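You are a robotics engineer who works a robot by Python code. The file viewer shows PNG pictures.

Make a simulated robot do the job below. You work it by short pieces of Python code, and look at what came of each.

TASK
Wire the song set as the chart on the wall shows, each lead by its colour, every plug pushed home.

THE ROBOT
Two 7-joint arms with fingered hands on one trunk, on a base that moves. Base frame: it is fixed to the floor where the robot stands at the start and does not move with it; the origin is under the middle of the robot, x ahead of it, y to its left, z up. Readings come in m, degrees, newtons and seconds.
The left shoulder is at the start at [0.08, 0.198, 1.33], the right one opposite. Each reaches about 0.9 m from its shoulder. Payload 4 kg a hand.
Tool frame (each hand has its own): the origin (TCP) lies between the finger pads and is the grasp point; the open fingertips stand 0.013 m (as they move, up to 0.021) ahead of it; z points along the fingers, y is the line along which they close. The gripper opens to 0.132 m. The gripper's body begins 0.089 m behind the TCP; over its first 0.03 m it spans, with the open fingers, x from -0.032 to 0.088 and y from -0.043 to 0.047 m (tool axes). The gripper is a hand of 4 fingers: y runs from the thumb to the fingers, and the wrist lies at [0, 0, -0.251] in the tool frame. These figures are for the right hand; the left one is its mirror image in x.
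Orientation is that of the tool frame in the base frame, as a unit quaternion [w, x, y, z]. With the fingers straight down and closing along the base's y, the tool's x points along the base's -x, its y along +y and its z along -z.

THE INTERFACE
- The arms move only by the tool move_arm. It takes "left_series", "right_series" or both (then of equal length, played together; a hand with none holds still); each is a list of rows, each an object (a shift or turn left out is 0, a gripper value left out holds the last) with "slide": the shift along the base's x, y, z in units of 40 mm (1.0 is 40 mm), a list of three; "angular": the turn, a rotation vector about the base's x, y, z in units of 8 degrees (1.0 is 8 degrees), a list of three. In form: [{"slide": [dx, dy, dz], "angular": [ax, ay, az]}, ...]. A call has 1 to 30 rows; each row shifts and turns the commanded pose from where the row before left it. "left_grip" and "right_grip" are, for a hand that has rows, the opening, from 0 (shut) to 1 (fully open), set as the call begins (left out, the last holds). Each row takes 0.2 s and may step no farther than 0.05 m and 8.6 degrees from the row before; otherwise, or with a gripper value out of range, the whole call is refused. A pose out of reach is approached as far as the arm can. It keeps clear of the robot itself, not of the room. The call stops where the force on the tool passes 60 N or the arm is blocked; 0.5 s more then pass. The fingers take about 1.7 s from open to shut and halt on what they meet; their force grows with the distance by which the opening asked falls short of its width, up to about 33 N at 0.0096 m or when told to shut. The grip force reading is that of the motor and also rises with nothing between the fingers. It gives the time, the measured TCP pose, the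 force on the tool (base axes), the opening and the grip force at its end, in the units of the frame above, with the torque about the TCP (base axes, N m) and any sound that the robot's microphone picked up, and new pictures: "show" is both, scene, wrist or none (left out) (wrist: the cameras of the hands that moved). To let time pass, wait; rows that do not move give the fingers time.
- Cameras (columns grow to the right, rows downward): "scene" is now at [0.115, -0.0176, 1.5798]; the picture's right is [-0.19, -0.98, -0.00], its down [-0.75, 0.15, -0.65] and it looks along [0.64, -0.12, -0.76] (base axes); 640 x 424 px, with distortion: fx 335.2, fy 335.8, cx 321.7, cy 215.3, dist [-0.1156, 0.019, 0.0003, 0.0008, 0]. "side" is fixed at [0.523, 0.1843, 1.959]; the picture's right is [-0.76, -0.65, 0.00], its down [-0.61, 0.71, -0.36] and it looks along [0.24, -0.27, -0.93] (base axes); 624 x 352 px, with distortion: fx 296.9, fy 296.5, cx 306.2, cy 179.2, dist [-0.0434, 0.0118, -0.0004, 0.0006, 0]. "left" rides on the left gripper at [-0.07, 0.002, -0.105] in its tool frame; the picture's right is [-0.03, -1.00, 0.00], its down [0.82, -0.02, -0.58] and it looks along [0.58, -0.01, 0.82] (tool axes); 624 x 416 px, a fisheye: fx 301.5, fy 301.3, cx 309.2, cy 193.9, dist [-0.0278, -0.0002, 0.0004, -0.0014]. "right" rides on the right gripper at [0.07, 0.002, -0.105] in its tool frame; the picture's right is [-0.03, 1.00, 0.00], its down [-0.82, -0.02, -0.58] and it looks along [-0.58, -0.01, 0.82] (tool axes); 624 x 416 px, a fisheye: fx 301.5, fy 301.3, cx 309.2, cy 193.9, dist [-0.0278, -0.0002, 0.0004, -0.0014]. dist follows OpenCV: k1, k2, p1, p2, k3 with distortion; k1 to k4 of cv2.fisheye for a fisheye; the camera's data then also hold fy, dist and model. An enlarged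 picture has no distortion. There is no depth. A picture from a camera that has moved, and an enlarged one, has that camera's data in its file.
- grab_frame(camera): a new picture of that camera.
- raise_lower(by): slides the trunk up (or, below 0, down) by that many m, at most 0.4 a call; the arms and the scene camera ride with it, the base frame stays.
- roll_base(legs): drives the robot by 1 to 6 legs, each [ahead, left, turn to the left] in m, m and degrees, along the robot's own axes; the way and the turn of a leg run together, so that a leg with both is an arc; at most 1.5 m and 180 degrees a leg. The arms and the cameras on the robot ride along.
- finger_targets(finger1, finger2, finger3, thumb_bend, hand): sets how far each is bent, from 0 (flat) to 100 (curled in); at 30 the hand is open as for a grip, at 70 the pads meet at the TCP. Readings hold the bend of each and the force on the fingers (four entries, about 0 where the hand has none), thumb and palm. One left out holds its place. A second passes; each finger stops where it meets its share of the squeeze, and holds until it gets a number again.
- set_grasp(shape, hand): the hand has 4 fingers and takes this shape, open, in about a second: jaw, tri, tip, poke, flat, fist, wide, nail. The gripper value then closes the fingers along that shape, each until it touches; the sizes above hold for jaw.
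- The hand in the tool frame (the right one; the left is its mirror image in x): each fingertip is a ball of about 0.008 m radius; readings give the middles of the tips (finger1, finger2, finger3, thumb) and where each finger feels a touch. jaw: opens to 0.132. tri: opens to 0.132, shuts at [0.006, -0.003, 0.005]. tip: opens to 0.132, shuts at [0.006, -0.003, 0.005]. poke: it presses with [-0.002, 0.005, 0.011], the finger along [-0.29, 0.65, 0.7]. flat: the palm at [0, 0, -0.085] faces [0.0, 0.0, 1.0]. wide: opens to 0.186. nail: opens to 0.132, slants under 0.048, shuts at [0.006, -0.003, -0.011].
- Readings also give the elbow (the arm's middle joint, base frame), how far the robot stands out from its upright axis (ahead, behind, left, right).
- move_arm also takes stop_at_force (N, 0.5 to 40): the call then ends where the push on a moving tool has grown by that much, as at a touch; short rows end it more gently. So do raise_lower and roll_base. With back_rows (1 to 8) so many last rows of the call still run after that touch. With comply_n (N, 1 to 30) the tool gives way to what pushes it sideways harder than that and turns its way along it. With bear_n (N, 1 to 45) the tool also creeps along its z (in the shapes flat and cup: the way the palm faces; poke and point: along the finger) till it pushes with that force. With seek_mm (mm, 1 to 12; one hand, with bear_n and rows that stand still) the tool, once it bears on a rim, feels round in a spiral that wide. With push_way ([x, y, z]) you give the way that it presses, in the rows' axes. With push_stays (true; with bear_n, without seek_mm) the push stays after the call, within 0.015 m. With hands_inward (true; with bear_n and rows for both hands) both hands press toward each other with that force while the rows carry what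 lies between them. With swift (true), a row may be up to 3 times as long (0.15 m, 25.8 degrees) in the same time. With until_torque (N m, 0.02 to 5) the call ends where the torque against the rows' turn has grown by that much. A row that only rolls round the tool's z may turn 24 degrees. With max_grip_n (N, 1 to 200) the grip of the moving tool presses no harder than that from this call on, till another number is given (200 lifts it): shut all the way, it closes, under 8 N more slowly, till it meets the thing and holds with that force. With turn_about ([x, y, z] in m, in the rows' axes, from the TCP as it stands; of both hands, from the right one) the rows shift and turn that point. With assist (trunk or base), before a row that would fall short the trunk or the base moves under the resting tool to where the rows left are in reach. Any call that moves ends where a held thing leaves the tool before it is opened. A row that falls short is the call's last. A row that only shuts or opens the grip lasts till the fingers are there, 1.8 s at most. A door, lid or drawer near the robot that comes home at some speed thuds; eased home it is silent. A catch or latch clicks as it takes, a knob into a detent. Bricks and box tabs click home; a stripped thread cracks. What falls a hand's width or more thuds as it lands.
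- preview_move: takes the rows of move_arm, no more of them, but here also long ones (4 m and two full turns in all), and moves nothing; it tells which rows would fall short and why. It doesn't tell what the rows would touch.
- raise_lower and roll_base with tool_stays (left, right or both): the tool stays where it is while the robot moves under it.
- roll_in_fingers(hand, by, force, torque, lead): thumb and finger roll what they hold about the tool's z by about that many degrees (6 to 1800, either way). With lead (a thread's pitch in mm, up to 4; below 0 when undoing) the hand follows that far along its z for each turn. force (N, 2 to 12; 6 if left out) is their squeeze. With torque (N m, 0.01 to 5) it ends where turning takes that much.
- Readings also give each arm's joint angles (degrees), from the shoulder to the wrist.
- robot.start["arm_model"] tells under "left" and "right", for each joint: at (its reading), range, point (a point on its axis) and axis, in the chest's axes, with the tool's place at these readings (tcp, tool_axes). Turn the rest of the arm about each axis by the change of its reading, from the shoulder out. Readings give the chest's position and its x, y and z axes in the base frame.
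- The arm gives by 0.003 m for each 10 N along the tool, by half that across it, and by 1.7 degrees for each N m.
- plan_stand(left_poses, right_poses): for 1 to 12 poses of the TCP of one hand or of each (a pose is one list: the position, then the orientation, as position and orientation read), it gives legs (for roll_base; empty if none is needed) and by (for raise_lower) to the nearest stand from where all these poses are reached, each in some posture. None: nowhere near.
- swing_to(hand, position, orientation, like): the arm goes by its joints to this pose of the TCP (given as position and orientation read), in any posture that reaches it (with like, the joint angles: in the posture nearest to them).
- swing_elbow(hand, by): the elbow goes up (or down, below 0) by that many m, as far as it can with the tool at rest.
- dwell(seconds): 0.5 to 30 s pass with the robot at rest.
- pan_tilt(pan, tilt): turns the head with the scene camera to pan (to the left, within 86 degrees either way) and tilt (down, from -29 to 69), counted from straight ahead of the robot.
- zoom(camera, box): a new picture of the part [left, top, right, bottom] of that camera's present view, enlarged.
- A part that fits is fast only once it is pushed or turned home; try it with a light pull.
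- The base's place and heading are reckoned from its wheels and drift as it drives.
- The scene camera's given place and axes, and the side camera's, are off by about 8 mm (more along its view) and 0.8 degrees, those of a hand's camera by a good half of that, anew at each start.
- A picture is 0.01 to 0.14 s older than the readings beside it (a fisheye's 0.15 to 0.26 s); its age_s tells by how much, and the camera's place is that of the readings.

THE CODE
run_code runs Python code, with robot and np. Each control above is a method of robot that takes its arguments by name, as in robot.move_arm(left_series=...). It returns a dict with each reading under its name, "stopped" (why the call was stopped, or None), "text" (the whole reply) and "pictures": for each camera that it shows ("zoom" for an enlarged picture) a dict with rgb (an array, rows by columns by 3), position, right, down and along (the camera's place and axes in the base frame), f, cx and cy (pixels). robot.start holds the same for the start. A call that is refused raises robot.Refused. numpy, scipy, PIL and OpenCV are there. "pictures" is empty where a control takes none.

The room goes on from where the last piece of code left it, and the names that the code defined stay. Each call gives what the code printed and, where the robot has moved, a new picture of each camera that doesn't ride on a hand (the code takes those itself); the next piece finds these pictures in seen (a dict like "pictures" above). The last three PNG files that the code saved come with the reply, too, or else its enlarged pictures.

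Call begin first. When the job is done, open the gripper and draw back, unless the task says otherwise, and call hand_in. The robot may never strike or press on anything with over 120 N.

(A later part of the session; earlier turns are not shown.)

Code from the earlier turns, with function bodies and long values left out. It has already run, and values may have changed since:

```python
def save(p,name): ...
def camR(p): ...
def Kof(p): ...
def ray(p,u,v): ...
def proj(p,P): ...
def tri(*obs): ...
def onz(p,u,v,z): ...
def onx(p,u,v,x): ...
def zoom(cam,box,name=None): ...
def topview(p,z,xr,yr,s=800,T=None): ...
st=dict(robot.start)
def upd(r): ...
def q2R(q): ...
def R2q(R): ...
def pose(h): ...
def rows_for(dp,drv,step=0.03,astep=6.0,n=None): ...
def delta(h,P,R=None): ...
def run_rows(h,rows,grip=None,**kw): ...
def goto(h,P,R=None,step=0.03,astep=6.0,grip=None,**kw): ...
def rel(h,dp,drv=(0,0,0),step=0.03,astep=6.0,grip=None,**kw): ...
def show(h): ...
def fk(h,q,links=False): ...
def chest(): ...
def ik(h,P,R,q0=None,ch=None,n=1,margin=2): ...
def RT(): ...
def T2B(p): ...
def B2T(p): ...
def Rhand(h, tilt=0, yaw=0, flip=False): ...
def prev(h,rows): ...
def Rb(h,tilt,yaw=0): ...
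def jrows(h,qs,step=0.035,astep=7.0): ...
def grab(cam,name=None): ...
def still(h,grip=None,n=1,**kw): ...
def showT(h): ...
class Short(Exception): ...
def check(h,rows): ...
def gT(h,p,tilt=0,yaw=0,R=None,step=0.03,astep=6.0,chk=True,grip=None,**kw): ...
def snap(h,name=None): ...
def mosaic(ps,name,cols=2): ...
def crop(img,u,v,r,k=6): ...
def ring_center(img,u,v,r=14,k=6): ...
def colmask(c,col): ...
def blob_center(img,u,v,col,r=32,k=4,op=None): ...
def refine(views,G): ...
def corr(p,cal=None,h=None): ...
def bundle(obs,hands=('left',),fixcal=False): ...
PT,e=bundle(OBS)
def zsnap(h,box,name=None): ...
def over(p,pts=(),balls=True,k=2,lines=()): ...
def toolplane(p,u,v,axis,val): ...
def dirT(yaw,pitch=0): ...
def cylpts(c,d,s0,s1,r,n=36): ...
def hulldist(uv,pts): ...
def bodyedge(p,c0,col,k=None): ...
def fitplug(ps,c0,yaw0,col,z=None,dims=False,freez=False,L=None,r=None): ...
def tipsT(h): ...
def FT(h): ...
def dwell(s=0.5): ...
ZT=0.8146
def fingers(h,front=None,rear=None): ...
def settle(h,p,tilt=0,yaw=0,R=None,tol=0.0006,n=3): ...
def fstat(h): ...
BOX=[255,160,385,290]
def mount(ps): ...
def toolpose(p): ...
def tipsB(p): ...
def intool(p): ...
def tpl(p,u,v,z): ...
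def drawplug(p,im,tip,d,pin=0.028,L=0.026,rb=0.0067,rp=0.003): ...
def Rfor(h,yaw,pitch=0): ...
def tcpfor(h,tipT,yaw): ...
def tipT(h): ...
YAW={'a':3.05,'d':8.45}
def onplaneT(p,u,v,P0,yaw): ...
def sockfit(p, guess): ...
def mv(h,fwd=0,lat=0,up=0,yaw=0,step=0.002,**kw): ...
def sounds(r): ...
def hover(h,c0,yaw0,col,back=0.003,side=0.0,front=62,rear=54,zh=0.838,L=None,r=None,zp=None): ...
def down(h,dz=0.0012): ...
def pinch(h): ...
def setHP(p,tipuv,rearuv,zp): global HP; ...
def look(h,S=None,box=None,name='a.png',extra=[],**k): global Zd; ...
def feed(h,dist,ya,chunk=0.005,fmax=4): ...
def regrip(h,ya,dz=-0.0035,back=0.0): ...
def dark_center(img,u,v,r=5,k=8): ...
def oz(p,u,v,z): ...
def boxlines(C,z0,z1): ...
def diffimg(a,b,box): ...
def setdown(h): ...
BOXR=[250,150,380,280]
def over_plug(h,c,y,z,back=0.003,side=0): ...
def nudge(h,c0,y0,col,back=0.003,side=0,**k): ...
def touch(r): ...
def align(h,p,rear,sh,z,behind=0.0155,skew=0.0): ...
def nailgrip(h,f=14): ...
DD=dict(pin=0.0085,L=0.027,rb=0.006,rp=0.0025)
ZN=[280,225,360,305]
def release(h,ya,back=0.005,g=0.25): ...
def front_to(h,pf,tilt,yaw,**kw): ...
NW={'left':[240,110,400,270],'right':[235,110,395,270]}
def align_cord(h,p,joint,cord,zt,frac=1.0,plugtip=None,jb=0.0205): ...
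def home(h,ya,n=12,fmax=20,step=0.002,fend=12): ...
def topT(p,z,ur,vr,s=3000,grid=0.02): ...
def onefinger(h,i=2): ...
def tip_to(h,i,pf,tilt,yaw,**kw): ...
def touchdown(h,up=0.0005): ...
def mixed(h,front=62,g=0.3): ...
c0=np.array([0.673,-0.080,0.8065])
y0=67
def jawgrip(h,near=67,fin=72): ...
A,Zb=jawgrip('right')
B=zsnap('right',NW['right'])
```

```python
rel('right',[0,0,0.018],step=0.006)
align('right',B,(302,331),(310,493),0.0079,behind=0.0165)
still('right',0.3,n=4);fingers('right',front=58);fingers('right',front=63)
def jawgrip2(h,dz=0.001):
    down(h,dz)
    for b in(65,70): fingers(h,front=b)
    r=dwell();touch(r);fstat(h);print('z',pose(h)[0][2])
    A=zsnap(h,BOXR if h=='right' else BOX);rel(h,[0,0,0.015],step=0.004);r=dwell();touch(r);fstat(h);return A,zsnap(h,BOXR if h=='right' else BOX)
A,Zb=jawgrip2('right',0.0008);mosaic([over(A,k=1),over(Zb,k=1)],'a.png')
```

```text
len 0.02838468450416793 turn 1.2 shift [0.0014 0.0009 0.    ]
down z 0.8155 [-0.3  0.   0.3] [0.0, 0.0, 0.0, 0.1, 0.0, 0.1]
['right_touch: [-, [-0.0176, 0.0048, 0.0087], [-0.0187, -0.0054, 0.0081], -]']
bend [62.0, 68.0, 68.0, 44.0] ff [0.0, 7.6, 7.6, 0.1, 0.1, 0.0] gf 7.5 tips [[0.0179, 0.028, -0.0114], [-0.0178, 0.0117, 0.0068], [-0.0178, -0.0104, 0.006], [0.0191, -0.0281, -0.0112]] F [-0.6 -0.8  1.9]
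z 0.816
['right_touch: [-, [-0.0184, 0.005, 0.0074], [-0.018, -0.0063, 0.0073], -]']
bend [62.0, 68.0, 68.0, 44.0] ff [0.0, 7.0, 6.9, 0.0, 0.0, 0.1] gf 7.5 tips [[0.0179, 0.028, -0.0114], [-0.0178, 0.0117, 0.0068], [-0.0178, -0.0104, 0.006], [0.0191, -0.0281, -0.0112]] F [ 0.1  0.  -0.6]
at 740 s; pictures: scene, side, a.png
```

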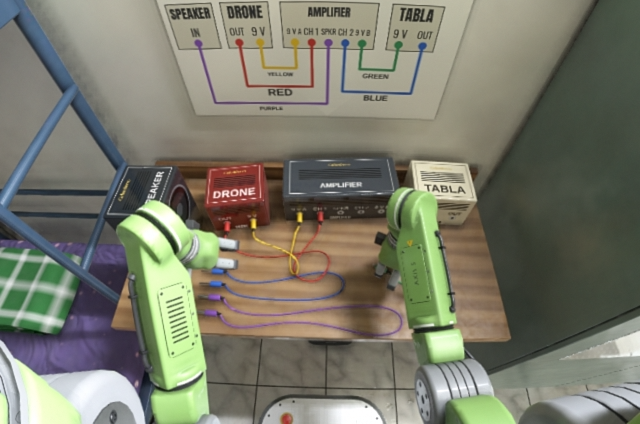

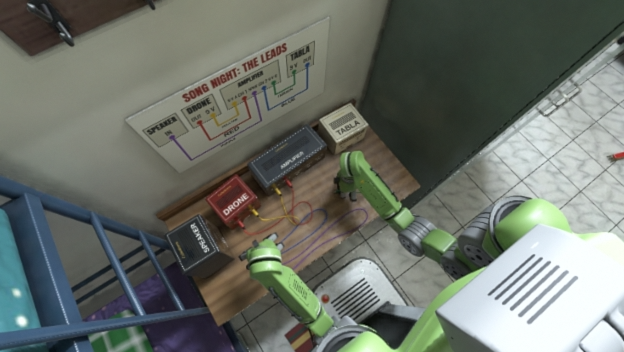

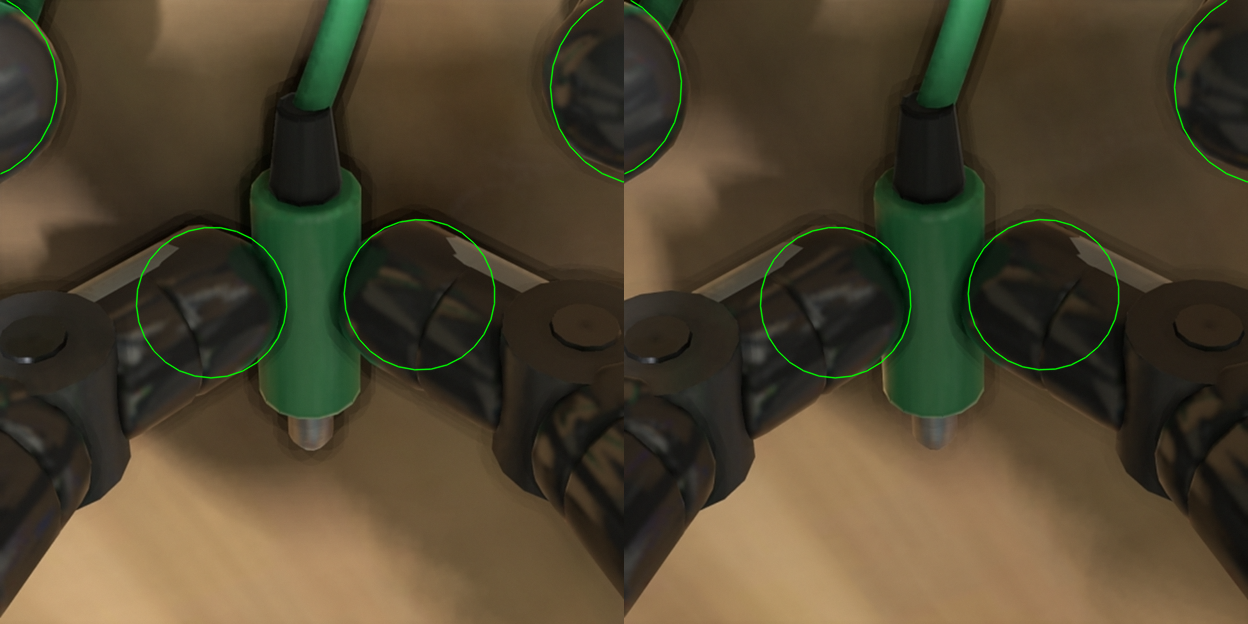

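```python
setHP(Zb,(310,434),(305,192),0.0092)
S=PT['a9VB'].copy();S[2]=0.8398;ya=YAW['a']
t,R=tcpfor('right',S-dirT(ya)*0.04,ya);gT('right',t+[0,0,0.002],R=R,step=0.008,astep=3);print(st['right_finger forces'])
t,R=tcpfor('right',S-dirT(ya)*0.008,ya);gT('right',t,R=R,step=0.004,stop_at_force=4);dwell();showT('right');print(tipT('right'),S);fstat('right')
ZJ=[275,200,355,280]
look('right',S,box=ZJ,extra=[snap('right')],**DD)
```

```text
{'tip': array([-0.0406, -0.0002,  0.0092]), 'd': array([-1.    ,  0.0001,  0.    ])} 0.034550326941020455
[0.1, 6.9, 6.8, 0.0, 0.0, 0.1]
right pT [ 0.8183 -0.0306  0.8501] zT [-0.0023  0.0017 -1.    ] xT [-0.9986 -0.0535  0.0022] FT [-0.  -0.2  0.1] w 0.0409 q [-5.7, 20.5, 20.7, 60.7, 134.7, 127.6, 46.9] chest 1.333
[ 0.8588 -0.0286  0.8408] [ 0.8684 -0.0273  0.8398]
bend [62.0, 68.0, 68.0, 44.0] ff [0.0, 6.8, 6.8, 0.1, 0.0, 0.0] gf 6.3 tips [[0.0179, 0.028, -0.0114], [-0.0178, 0.0117, 0.0068], [-0.0178, -0.0104, 0.006], [0.0191, -0.0281, -0.0112]] F [-0.  -0.2  0.1]
at 747 s; pictures: scene, side, a.png
```

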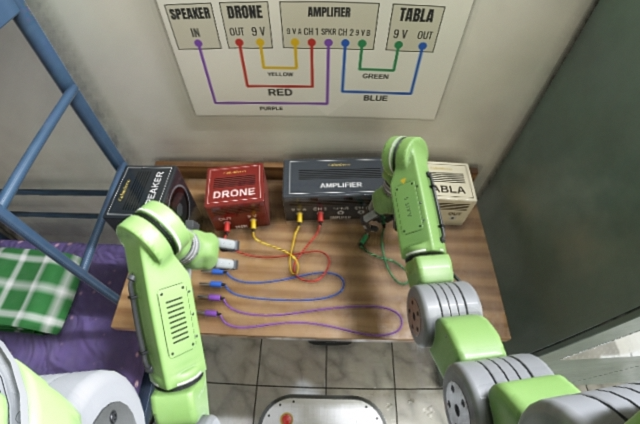

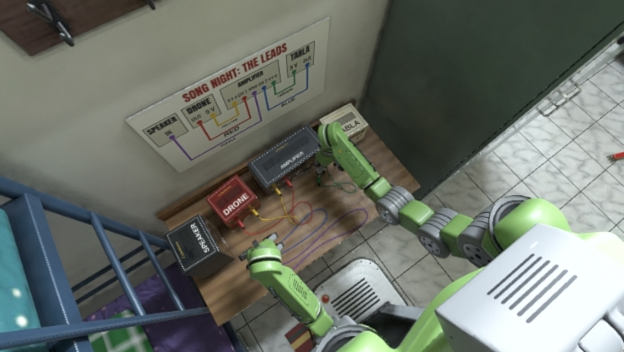

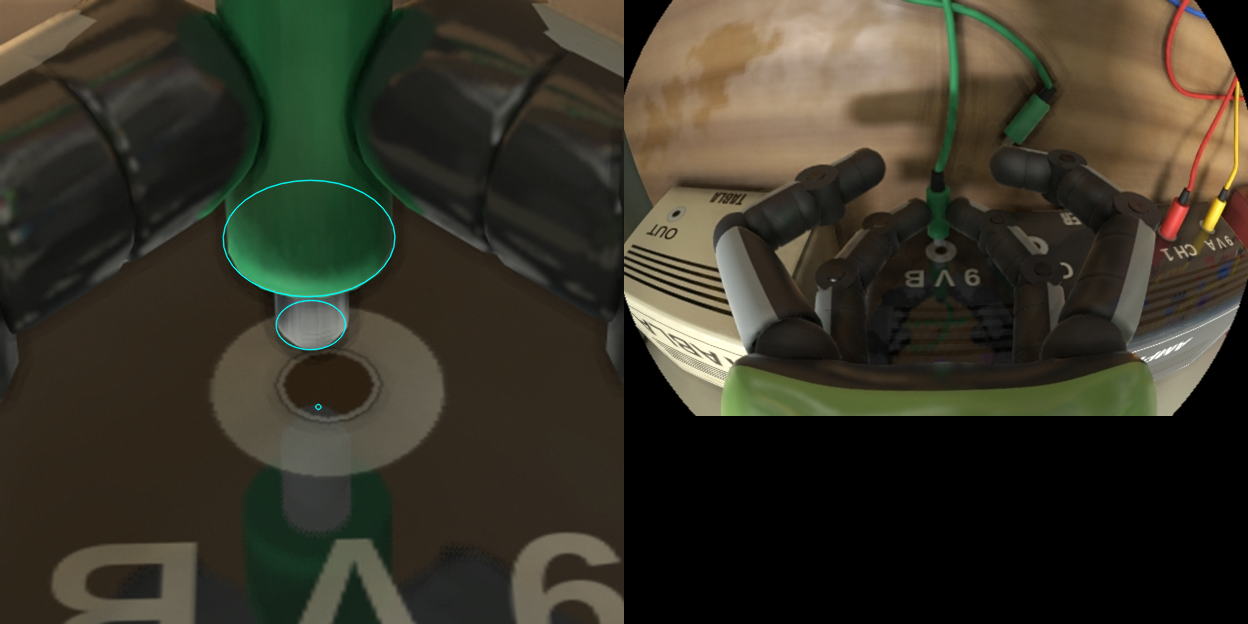

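```python
mv('right',0.002,0.0011,0.0008,ya);dwell();A=zsnap('right',ZJ)
feed('right',0.012,ya,chunk=0.002,fmax=3.5);look('right',None,box=ZJ,extra=[A],**DD)
```

```text
[ 0.8646 -0.0271  0.8421] [-0.6 -0.4  0.4] [6.8, 6.7]
[ 0.866  -0.0265  0.8403] [-1.2 -0.7  0. ] [6.8, 6.8]
[ 0.8682 -0.0276  0.8408] [-2.9 -0.1  0.9] [6.9, 6.7]
[ 0.869  -0.0276  0.8408] [-5.5 -0.6  0.2] [6.7, 6.8]
at 754 s; pictures: scene, side, a.png
```

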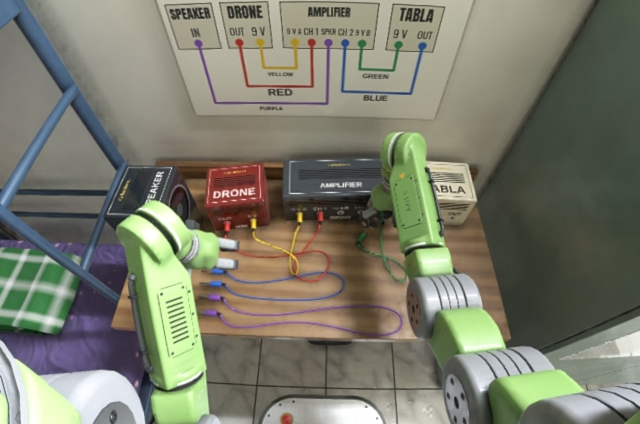

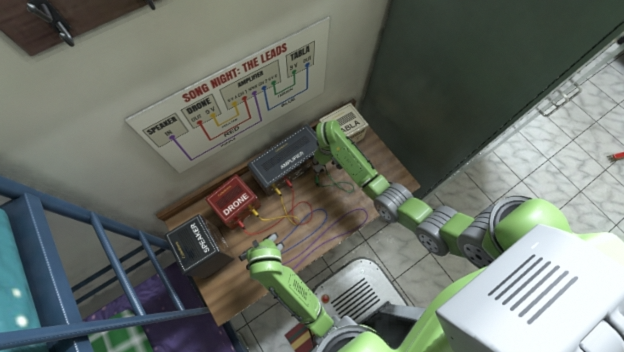

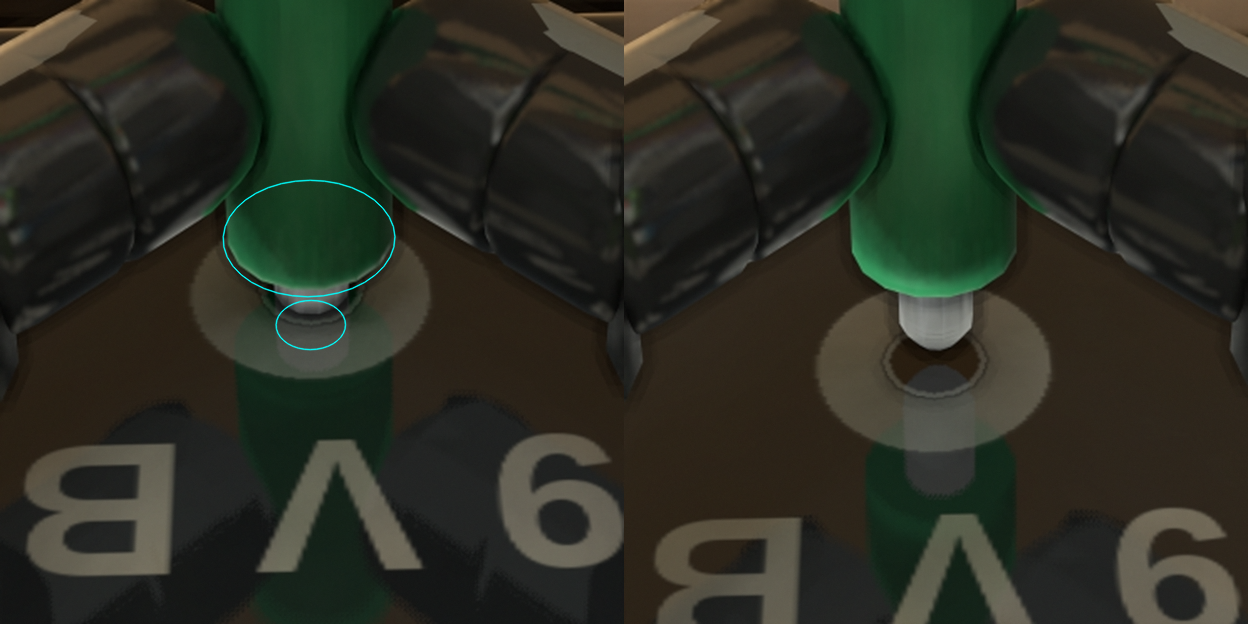

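```python
home('right',ya,n=4,fmax=10,step=0.001,fend=8);look('right',None,box=[265,170,365,270],**DD)
```

```text
0.3 [-5.4 -0.5  0.6] [6.9, 6.8] []
1.4 [-6.1 -0.1  0.6] [6.8, 7.0] []
1.2 [-5.9 -0.8  0.9] [6.9, 7.2] []
2.4 [-7.5 -0.8  0.9] [7.1, 6.9] []
at 758 s; pictures: scene, side, a.png
```

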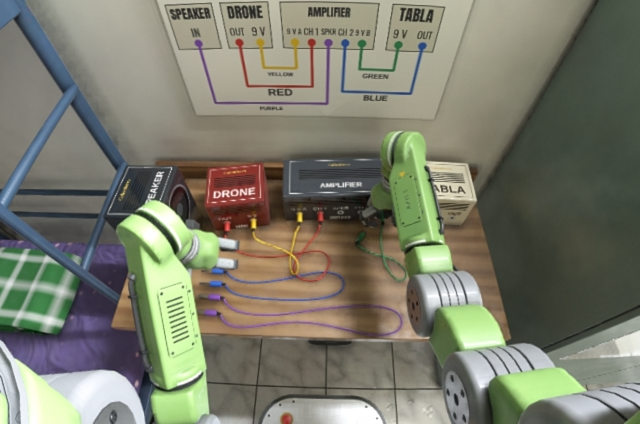

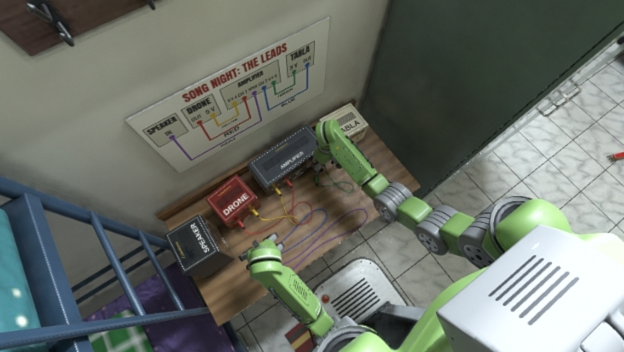

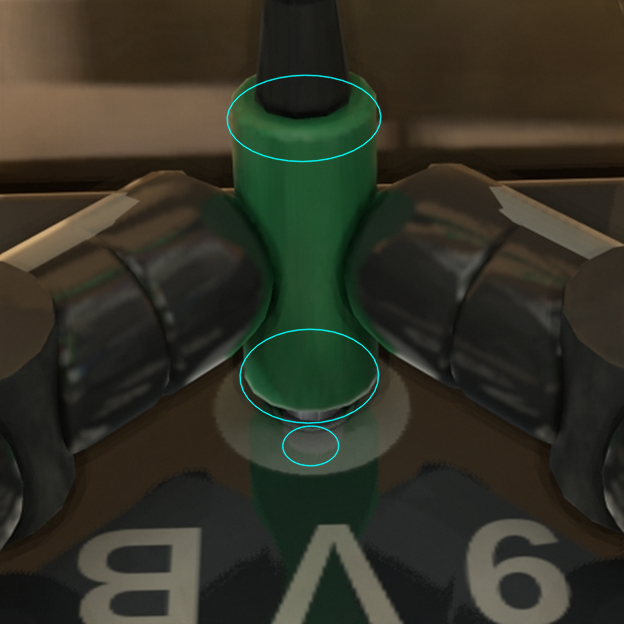

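```python
sn=home('right',ya,n=6,fmax=10,step=0.001,fend=7.5);look('right',None,box=[265,170,365,270],**DD)
```

```text
2.5 [-6.  -0.1  1.2] [7.1, 7.0] ['heard: snap']
4.7 [-5.9 -0.   0.6] [6.9, 6.9] []
3.9 [-7.1 -0.6  0.6] [7.1, 7.1] []
4.2 [-8.7 -0.   4.4] [7.8, 8.0] []
at 763 s; pictures: scene, side, a.png
```

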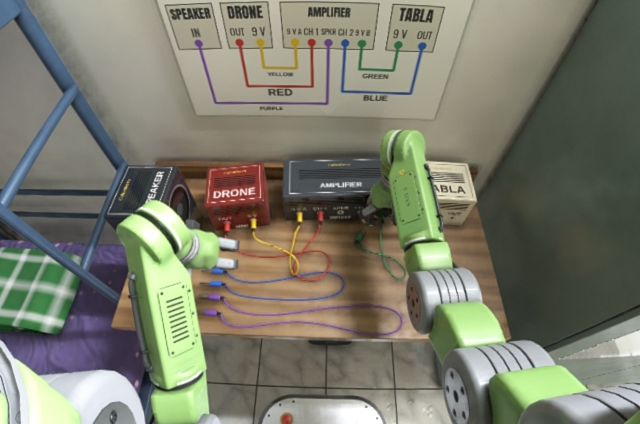

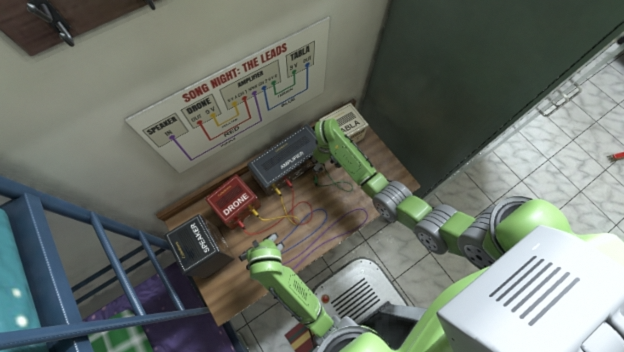

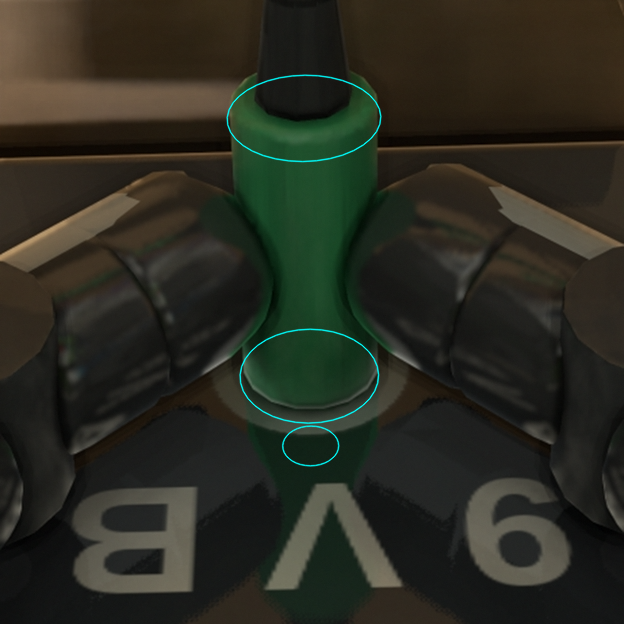

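```python
mv('right',-0.003,0,0,ya);fingers('right',front=61);mv('right',-0.004,0,0.03,ya,step=0.005,stop_at_force=4);mv('right',-0.05,0,0.04,ya,step=0.01)
gT('right',[0.72,-0.04,0.93],0,0,grip=1.0);dwell();A=snap('right');mosaic([A,topT(A,0.805,(0.62,0.88),(-0.18,0.10),s=2200)],'a.png')
```

```text
at 769 s; pictures: scene, side, a.png
```

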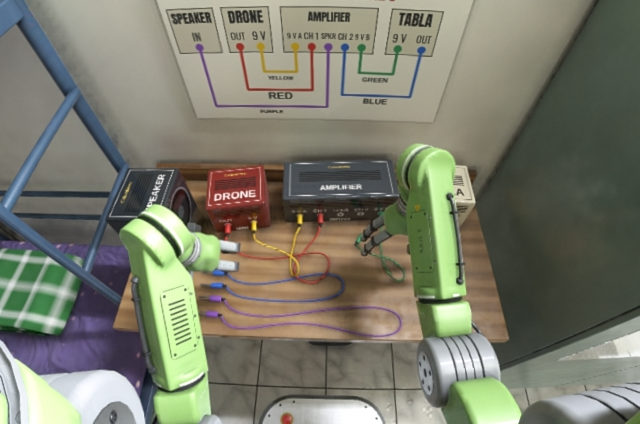

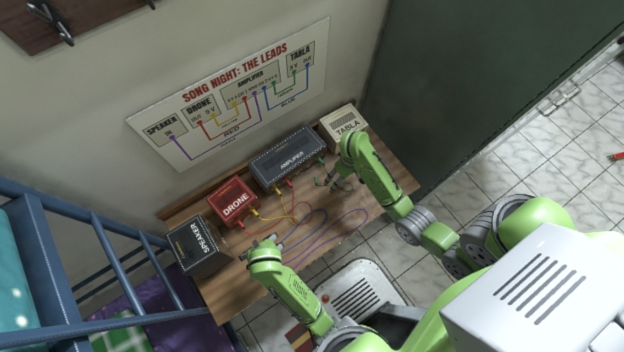

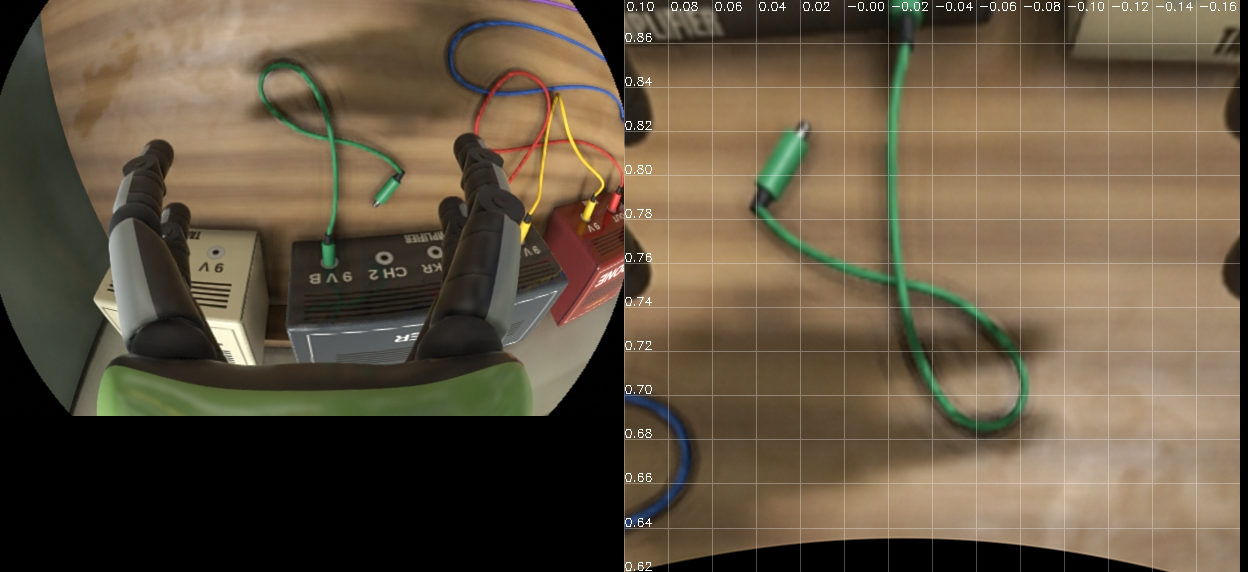

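```python
upd(robot.set_grasp(shape='nail',hand='right'));still('right',0.18,n=6)
c0=np.array([0.805,0.027,0.8065]);y0=-30
gT('right',over_plug('right',c0,y0,0.87),0,y0)
gT('right',over_plug('right',c0,y0,0.816),0,y0,step=0.006,stop_at_force=4);dwell();B=zsnap('right',NW['right']);showT('right')
mosaic([over(B,[c0],k=1),snap('right')],'a.png')
```

```text
right pT [0.7867 0.0372 0.815 ] zT [-0.0003 -0.002  -1.    ] xT [-0.8667  0.4988 -0.0008] FT [ 0.6 -0.7 -0.4] w 0.023 q [-14.2, 17.7, 16.1, 65.2, 137.5, 122.5, 91.3] chest 1.335
at 780 s; pictures: scene, side, a.png
```

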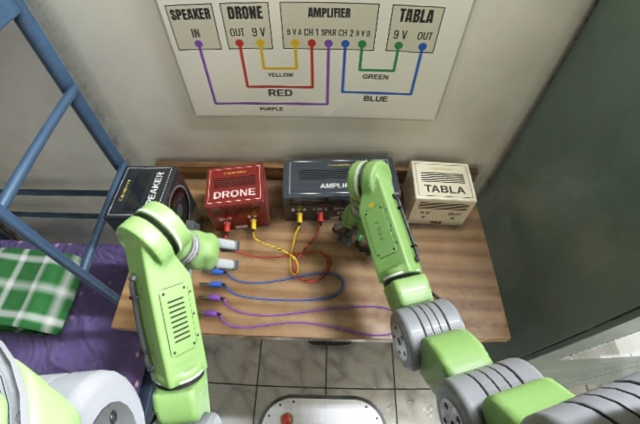

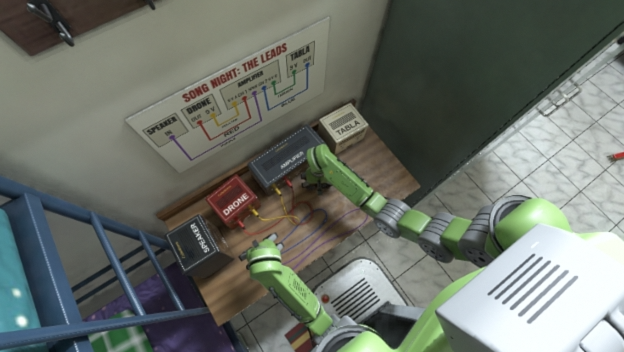

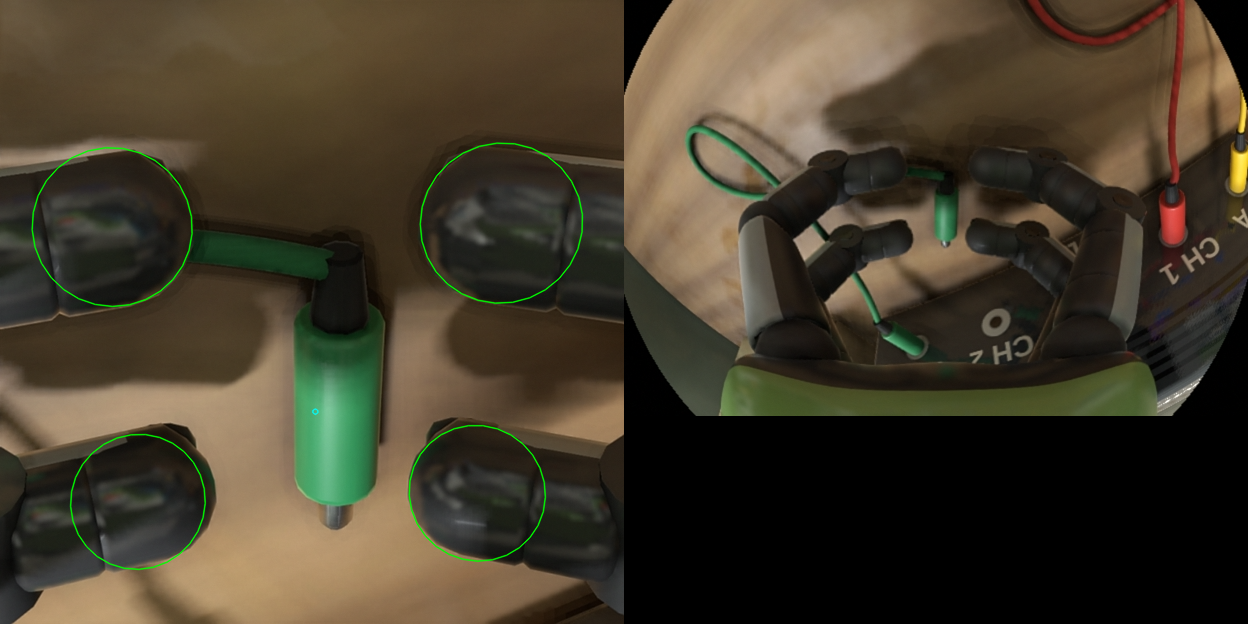

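```python
align('right',B,(339,321),(336,484),0.0085,behind=0.0165)
rel('right',[0,0,0.803-pose('right')[0][2]],step=0.003,stop_at_force=3)
A,Zb=nailgrip('right');mosaic([over(A,k=1),over(Zb,k=1)],'a.png')
```

```text
len 0.02831424142859388 turn -0.8 shift [0.0024 0.0034 0.    ]
STOPPED: stopped in row 8 (right hand): the force on the tool changed by as much as was asked; the commanded pose now lies on the row's line, as far along as the tool got
['right_touch: [-, [-0.0181, 0.0065, -0.0106], [-0.019, -0.006, -0.0097], -]']
z touch 0.797 closed 0.7973 [0.0, 4.9, 4.6, 0.1, 0.1, 0.1]
['right_touch: [-, [-0.0171, 0.0054, -0.0092], [-0.0191, -0.004, -0.0087], -]']
bend [76.0, 73.0, 74.0, 83.0] ff [0.0, 9.8, 9.9, 0.0, 0.0, 0.0] gf 13.6 tips [[0.0184, 0.0046, -0.0104], [-0.0179, 0.0106, -0.0118], [-0.0188, -0.0112, -0.0117], [0.0197, -0.0062, -0.0105]] F [-1.  -0.1  0.5]
at 789 s; pictures: scene, side, a.png
```

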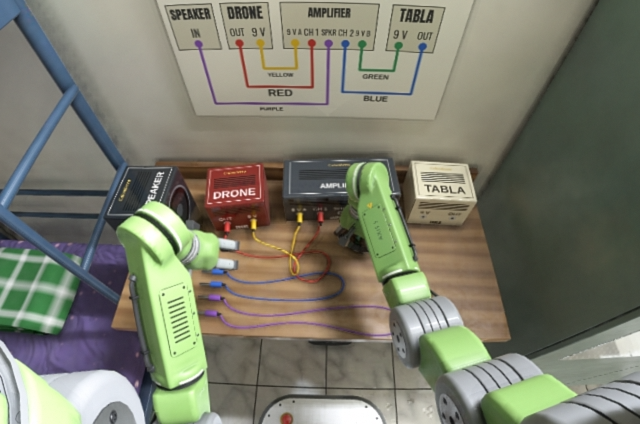

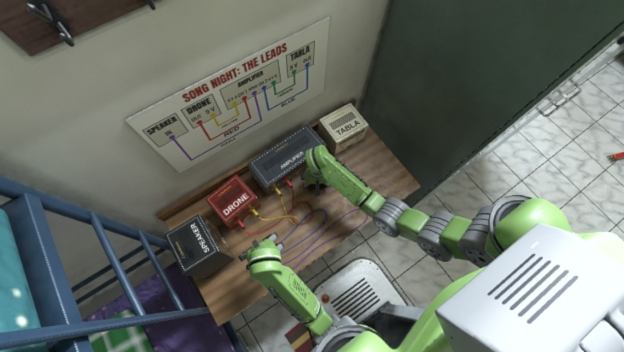

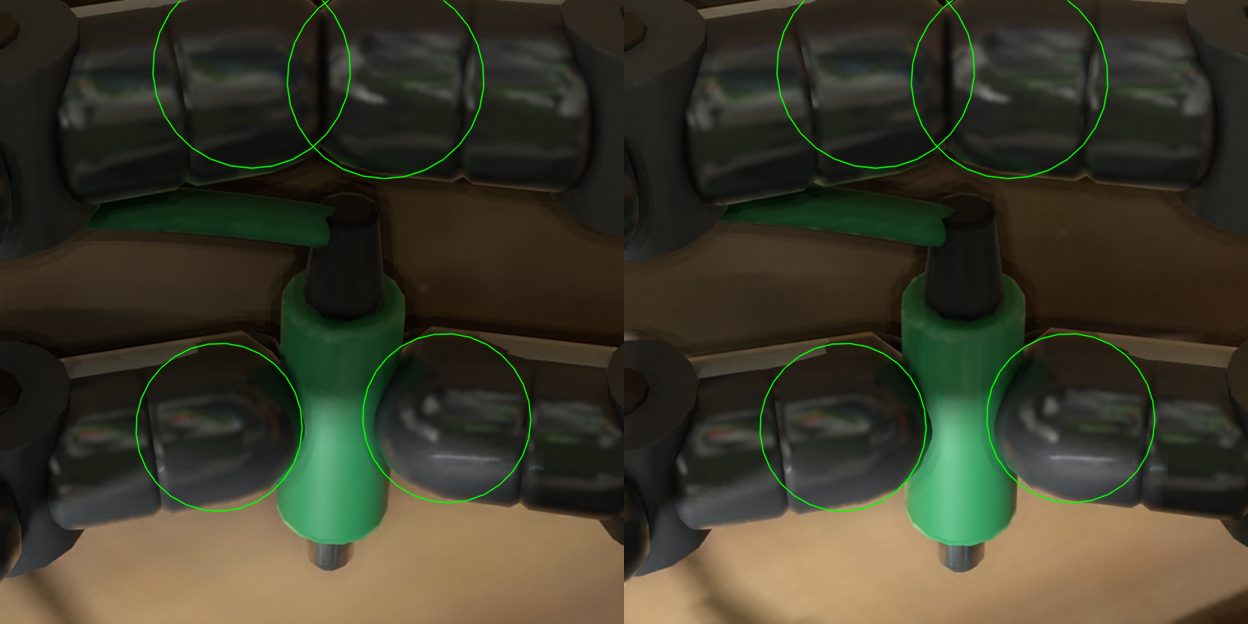

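```python
setHP(Zb,(337,558),(340,298),-0.009)
ps=[]
for p_,y in[([0.76,0.05,0.85],-30),([0.66,0.02,0.90],-30),([0.61,-0.08,0.93],-20),([0.65,-0.19,0.92],0)]:
    gT('right',p_,8 if p_[2]>0.87 else 0,y,step=0.01,astep=3);print(st['right_finger forces'][1:3],FT('right'));ps.append(zoom('side',[290,120,420,230]))
mosaic(ps+[snap('right')],'a.png')
```

```text
{'tip': array([-0.0411, -0.0001, -0.009 ]), 'd': array([-0.9998, -0.0216,  0.    ])} 0.03567657915738076
[10.1, 10.2] [0.1 0.2 0. ]
[10.1, 10.6] [-0.3  0.7 -0.2]
[10.3, 10.6] [1.2 0.1 0.1]
[10.6, 10.5] [-0.   1.2 -0.6]
at 800 s; pictures: scene, side, a.png
```

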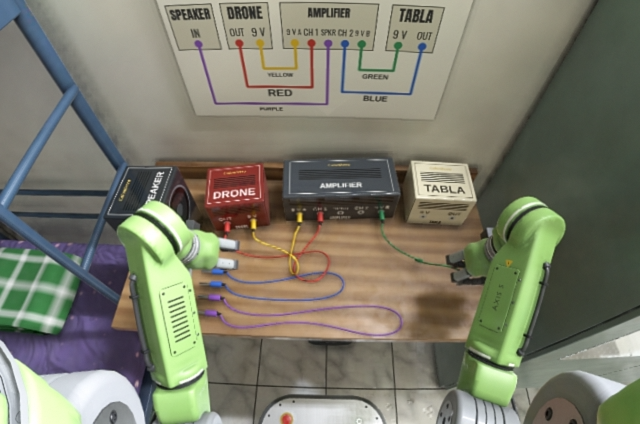

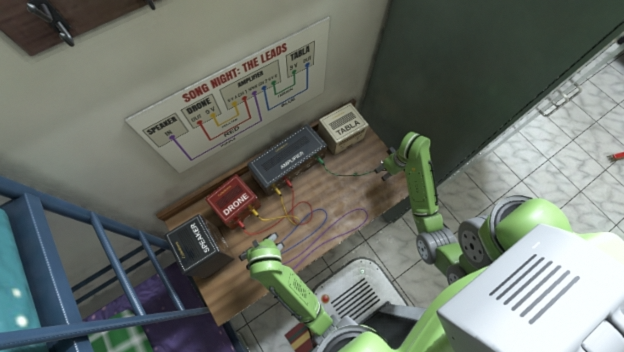

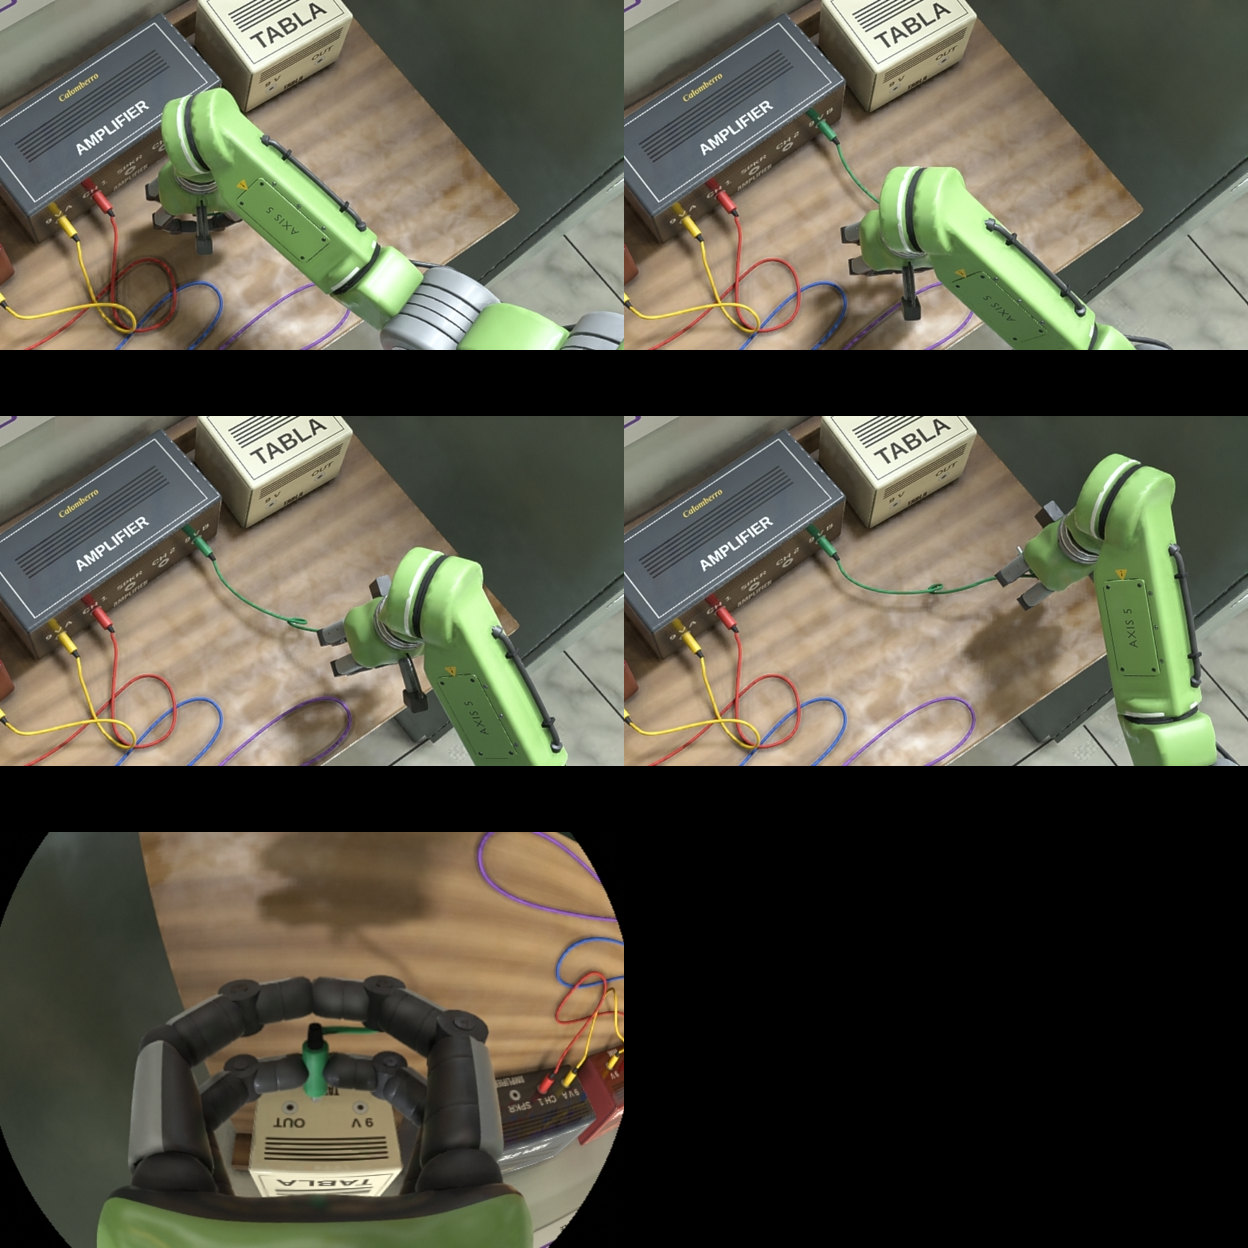

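```python
YAW['t']=-3.0;ya=YAW['t'];S=PT['t9V'].copy();S[2]=0.8405
t,R=tcpfor('right',S-dirT(ya)*0.045,ya);gT('right',t+[0,-0.01,0.03],R=R,step=0.01,astep=3);gT('right',t,R=R,step=0.008);dwell();T1=snap('right')
t,R=tcpfor('right',S-dirT(ya)*0.009,ya);gT('right',t,R=R,step=0.004,stop_at_force=4);dwell();showT('right');print(tipT('right'),S);fstat('right')
look('right',S,box=ZN,extra=[T1],**DD)
```

```text
right pT [ 0.8051 -0.137   0.8312] zT [-0.002  -0.0002 -1.    ] xT [-0.9995  0.0313  0.002 ] FT [0.7 0.3 0.5] w 0.0002 q [6.5, 15.5, 25.8, 57.7, 137.3, 122.9, 42.4] chest 1.335
[ 0.8461 -0.1384  0.8401] [ 0.855  -0.1384  0.8405]
bend [76.0, 73.0, 74.0, 83.0] ff [0.0, 10.5, 10.6, 0.0, 0.0, 0.0] gf 14.1 tips [[0.0184, 0.0046, -0.0104], [-0.0179, 0.0106, -0.0118], [-0.0182, -0.01, -0.0119], [0.0197, -0.0062, -0.0105]] F [0.7 0.3 0.5]
at 808 s; pictures: scene, side, a.png
```

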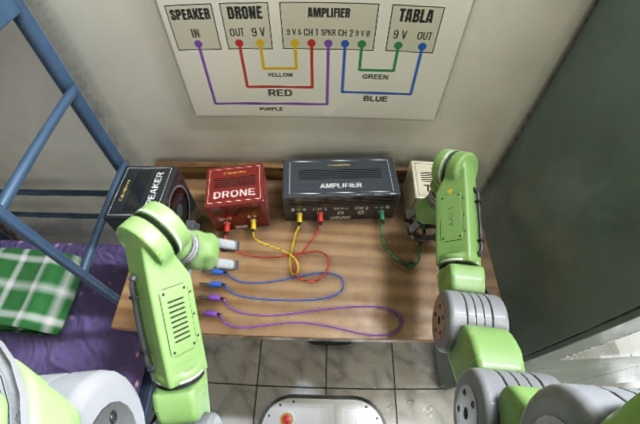

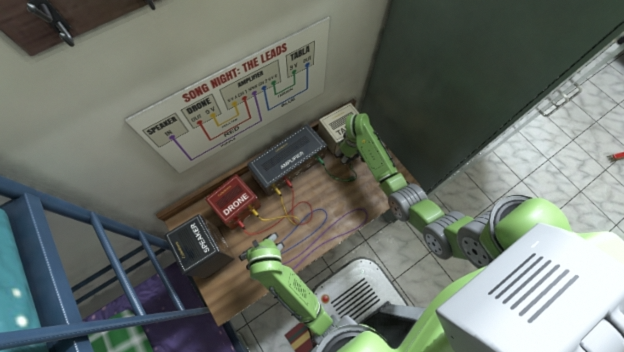

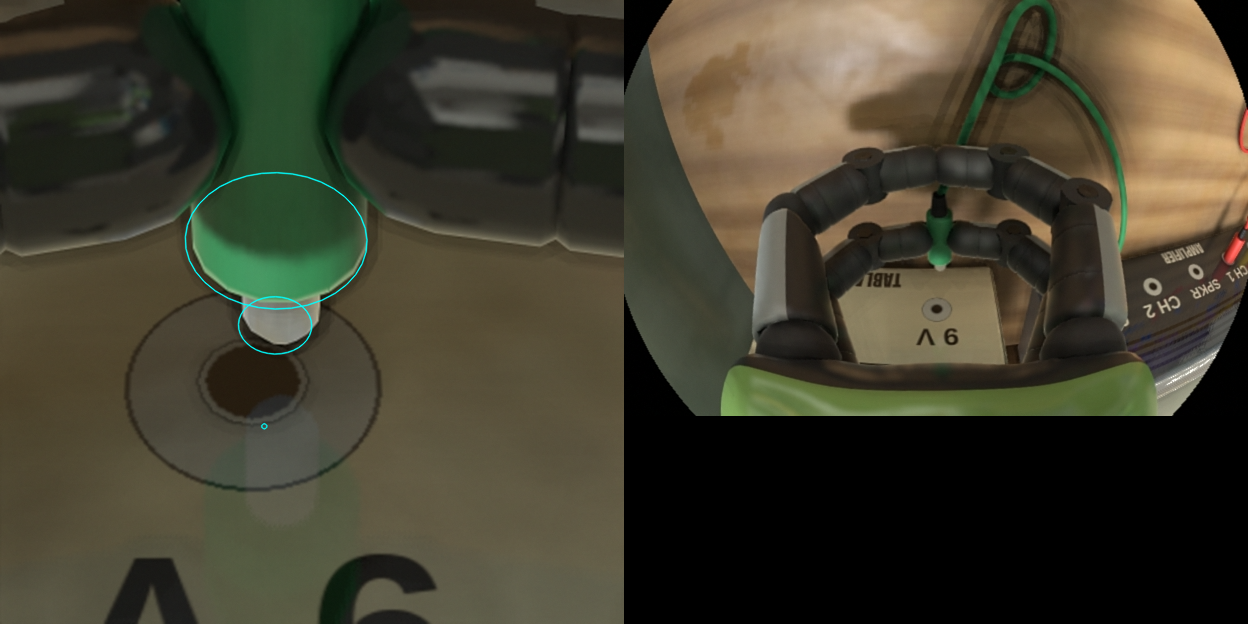

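```python
TB0=zoom('scene',[395,150,495,240])
mv('right',0.0015,-0.0018,0.0009,ya);dwell();A=zsnap('right',ZN)
feed('right',0.010,ya,chunk=0.002,fmax=3.5);look('right',None,box=ZN,extra=[A],**DD)
```

```text
[ 0.8501 -0.1398  0.8423] [0.5 0.4 0.6] [10.4, 10.5]
[ 0.8521 -0.1418  0.8399] [-1.1 -0.2  0.5] [10.8, 11.3]
[ 0.8539 -0.1398  0.8397] [-3.3 -0.1  0.2] [10.6, 11.2]
[ 0.854  -0.1408  0.8404] [-4.5  0.7 -0.8] [10.8, 11.1]
at 814 s; pictures: scene, side, a.png
```

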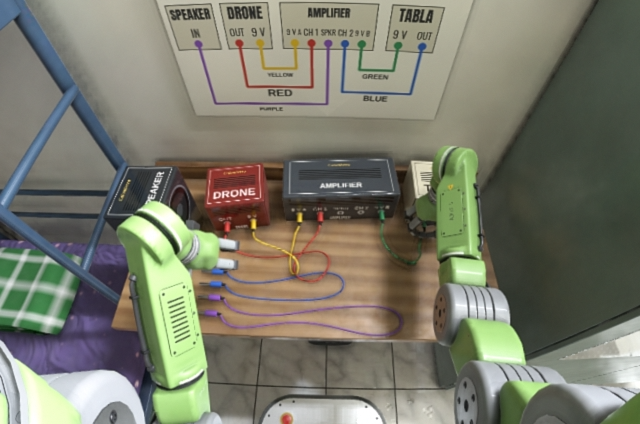

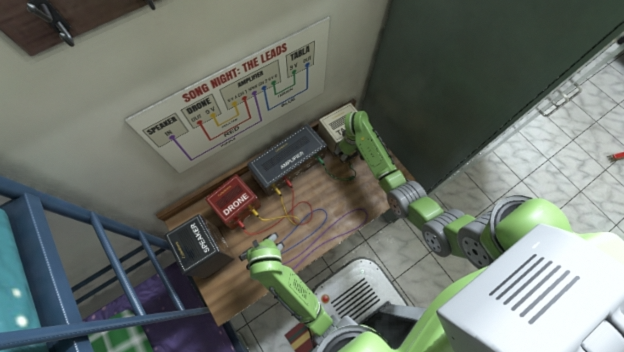

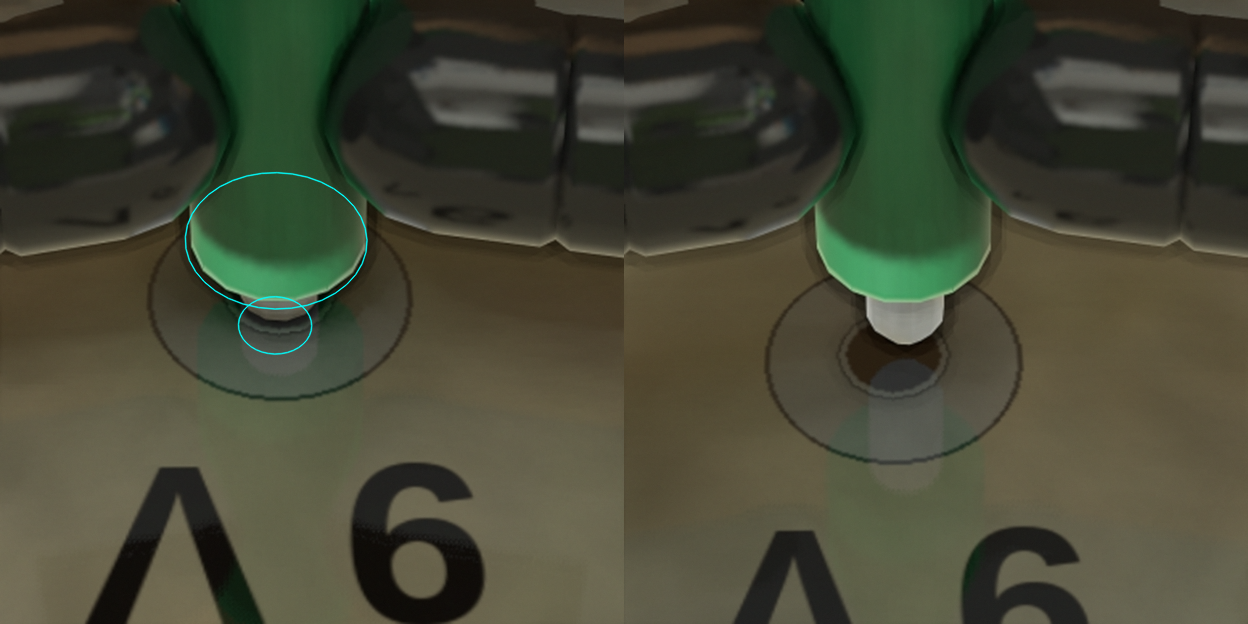

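```python
still('right',0.0,n=3,max_grip_n=24)
home('right',ya,n=11,fmax=11,step=0.0012,fend=8.5);look('right',None,box=[265,200,375,310],extra=[np.vstack([TB0['rgb'][:300],zoom('scene',[395,150,495,240])['rgb'][:300]])],**DD)
```

```text
2.3 [-4.9 -0.2  0.5] [19.5, 19.9] []
2.9 [-6.8  1.   1. ] [20.9, 20.1] []
1.9 [-6.9  0.4  0.5] [20.5, 20.4] []
5.1 [-5.2  0.5 -1.2] [20.5, 20.8] ['heard: snap']
7.6 [-5.9  0.2  0.3] [20.4, 20.6] []
7.9 [-6.8 -0.1 -0.3] [20.6, 20.7] []
7.2 [-11.6  -0.    1.7] [20.6, 21.1] []
at 823 s; pictures: scene, side, a.png
```

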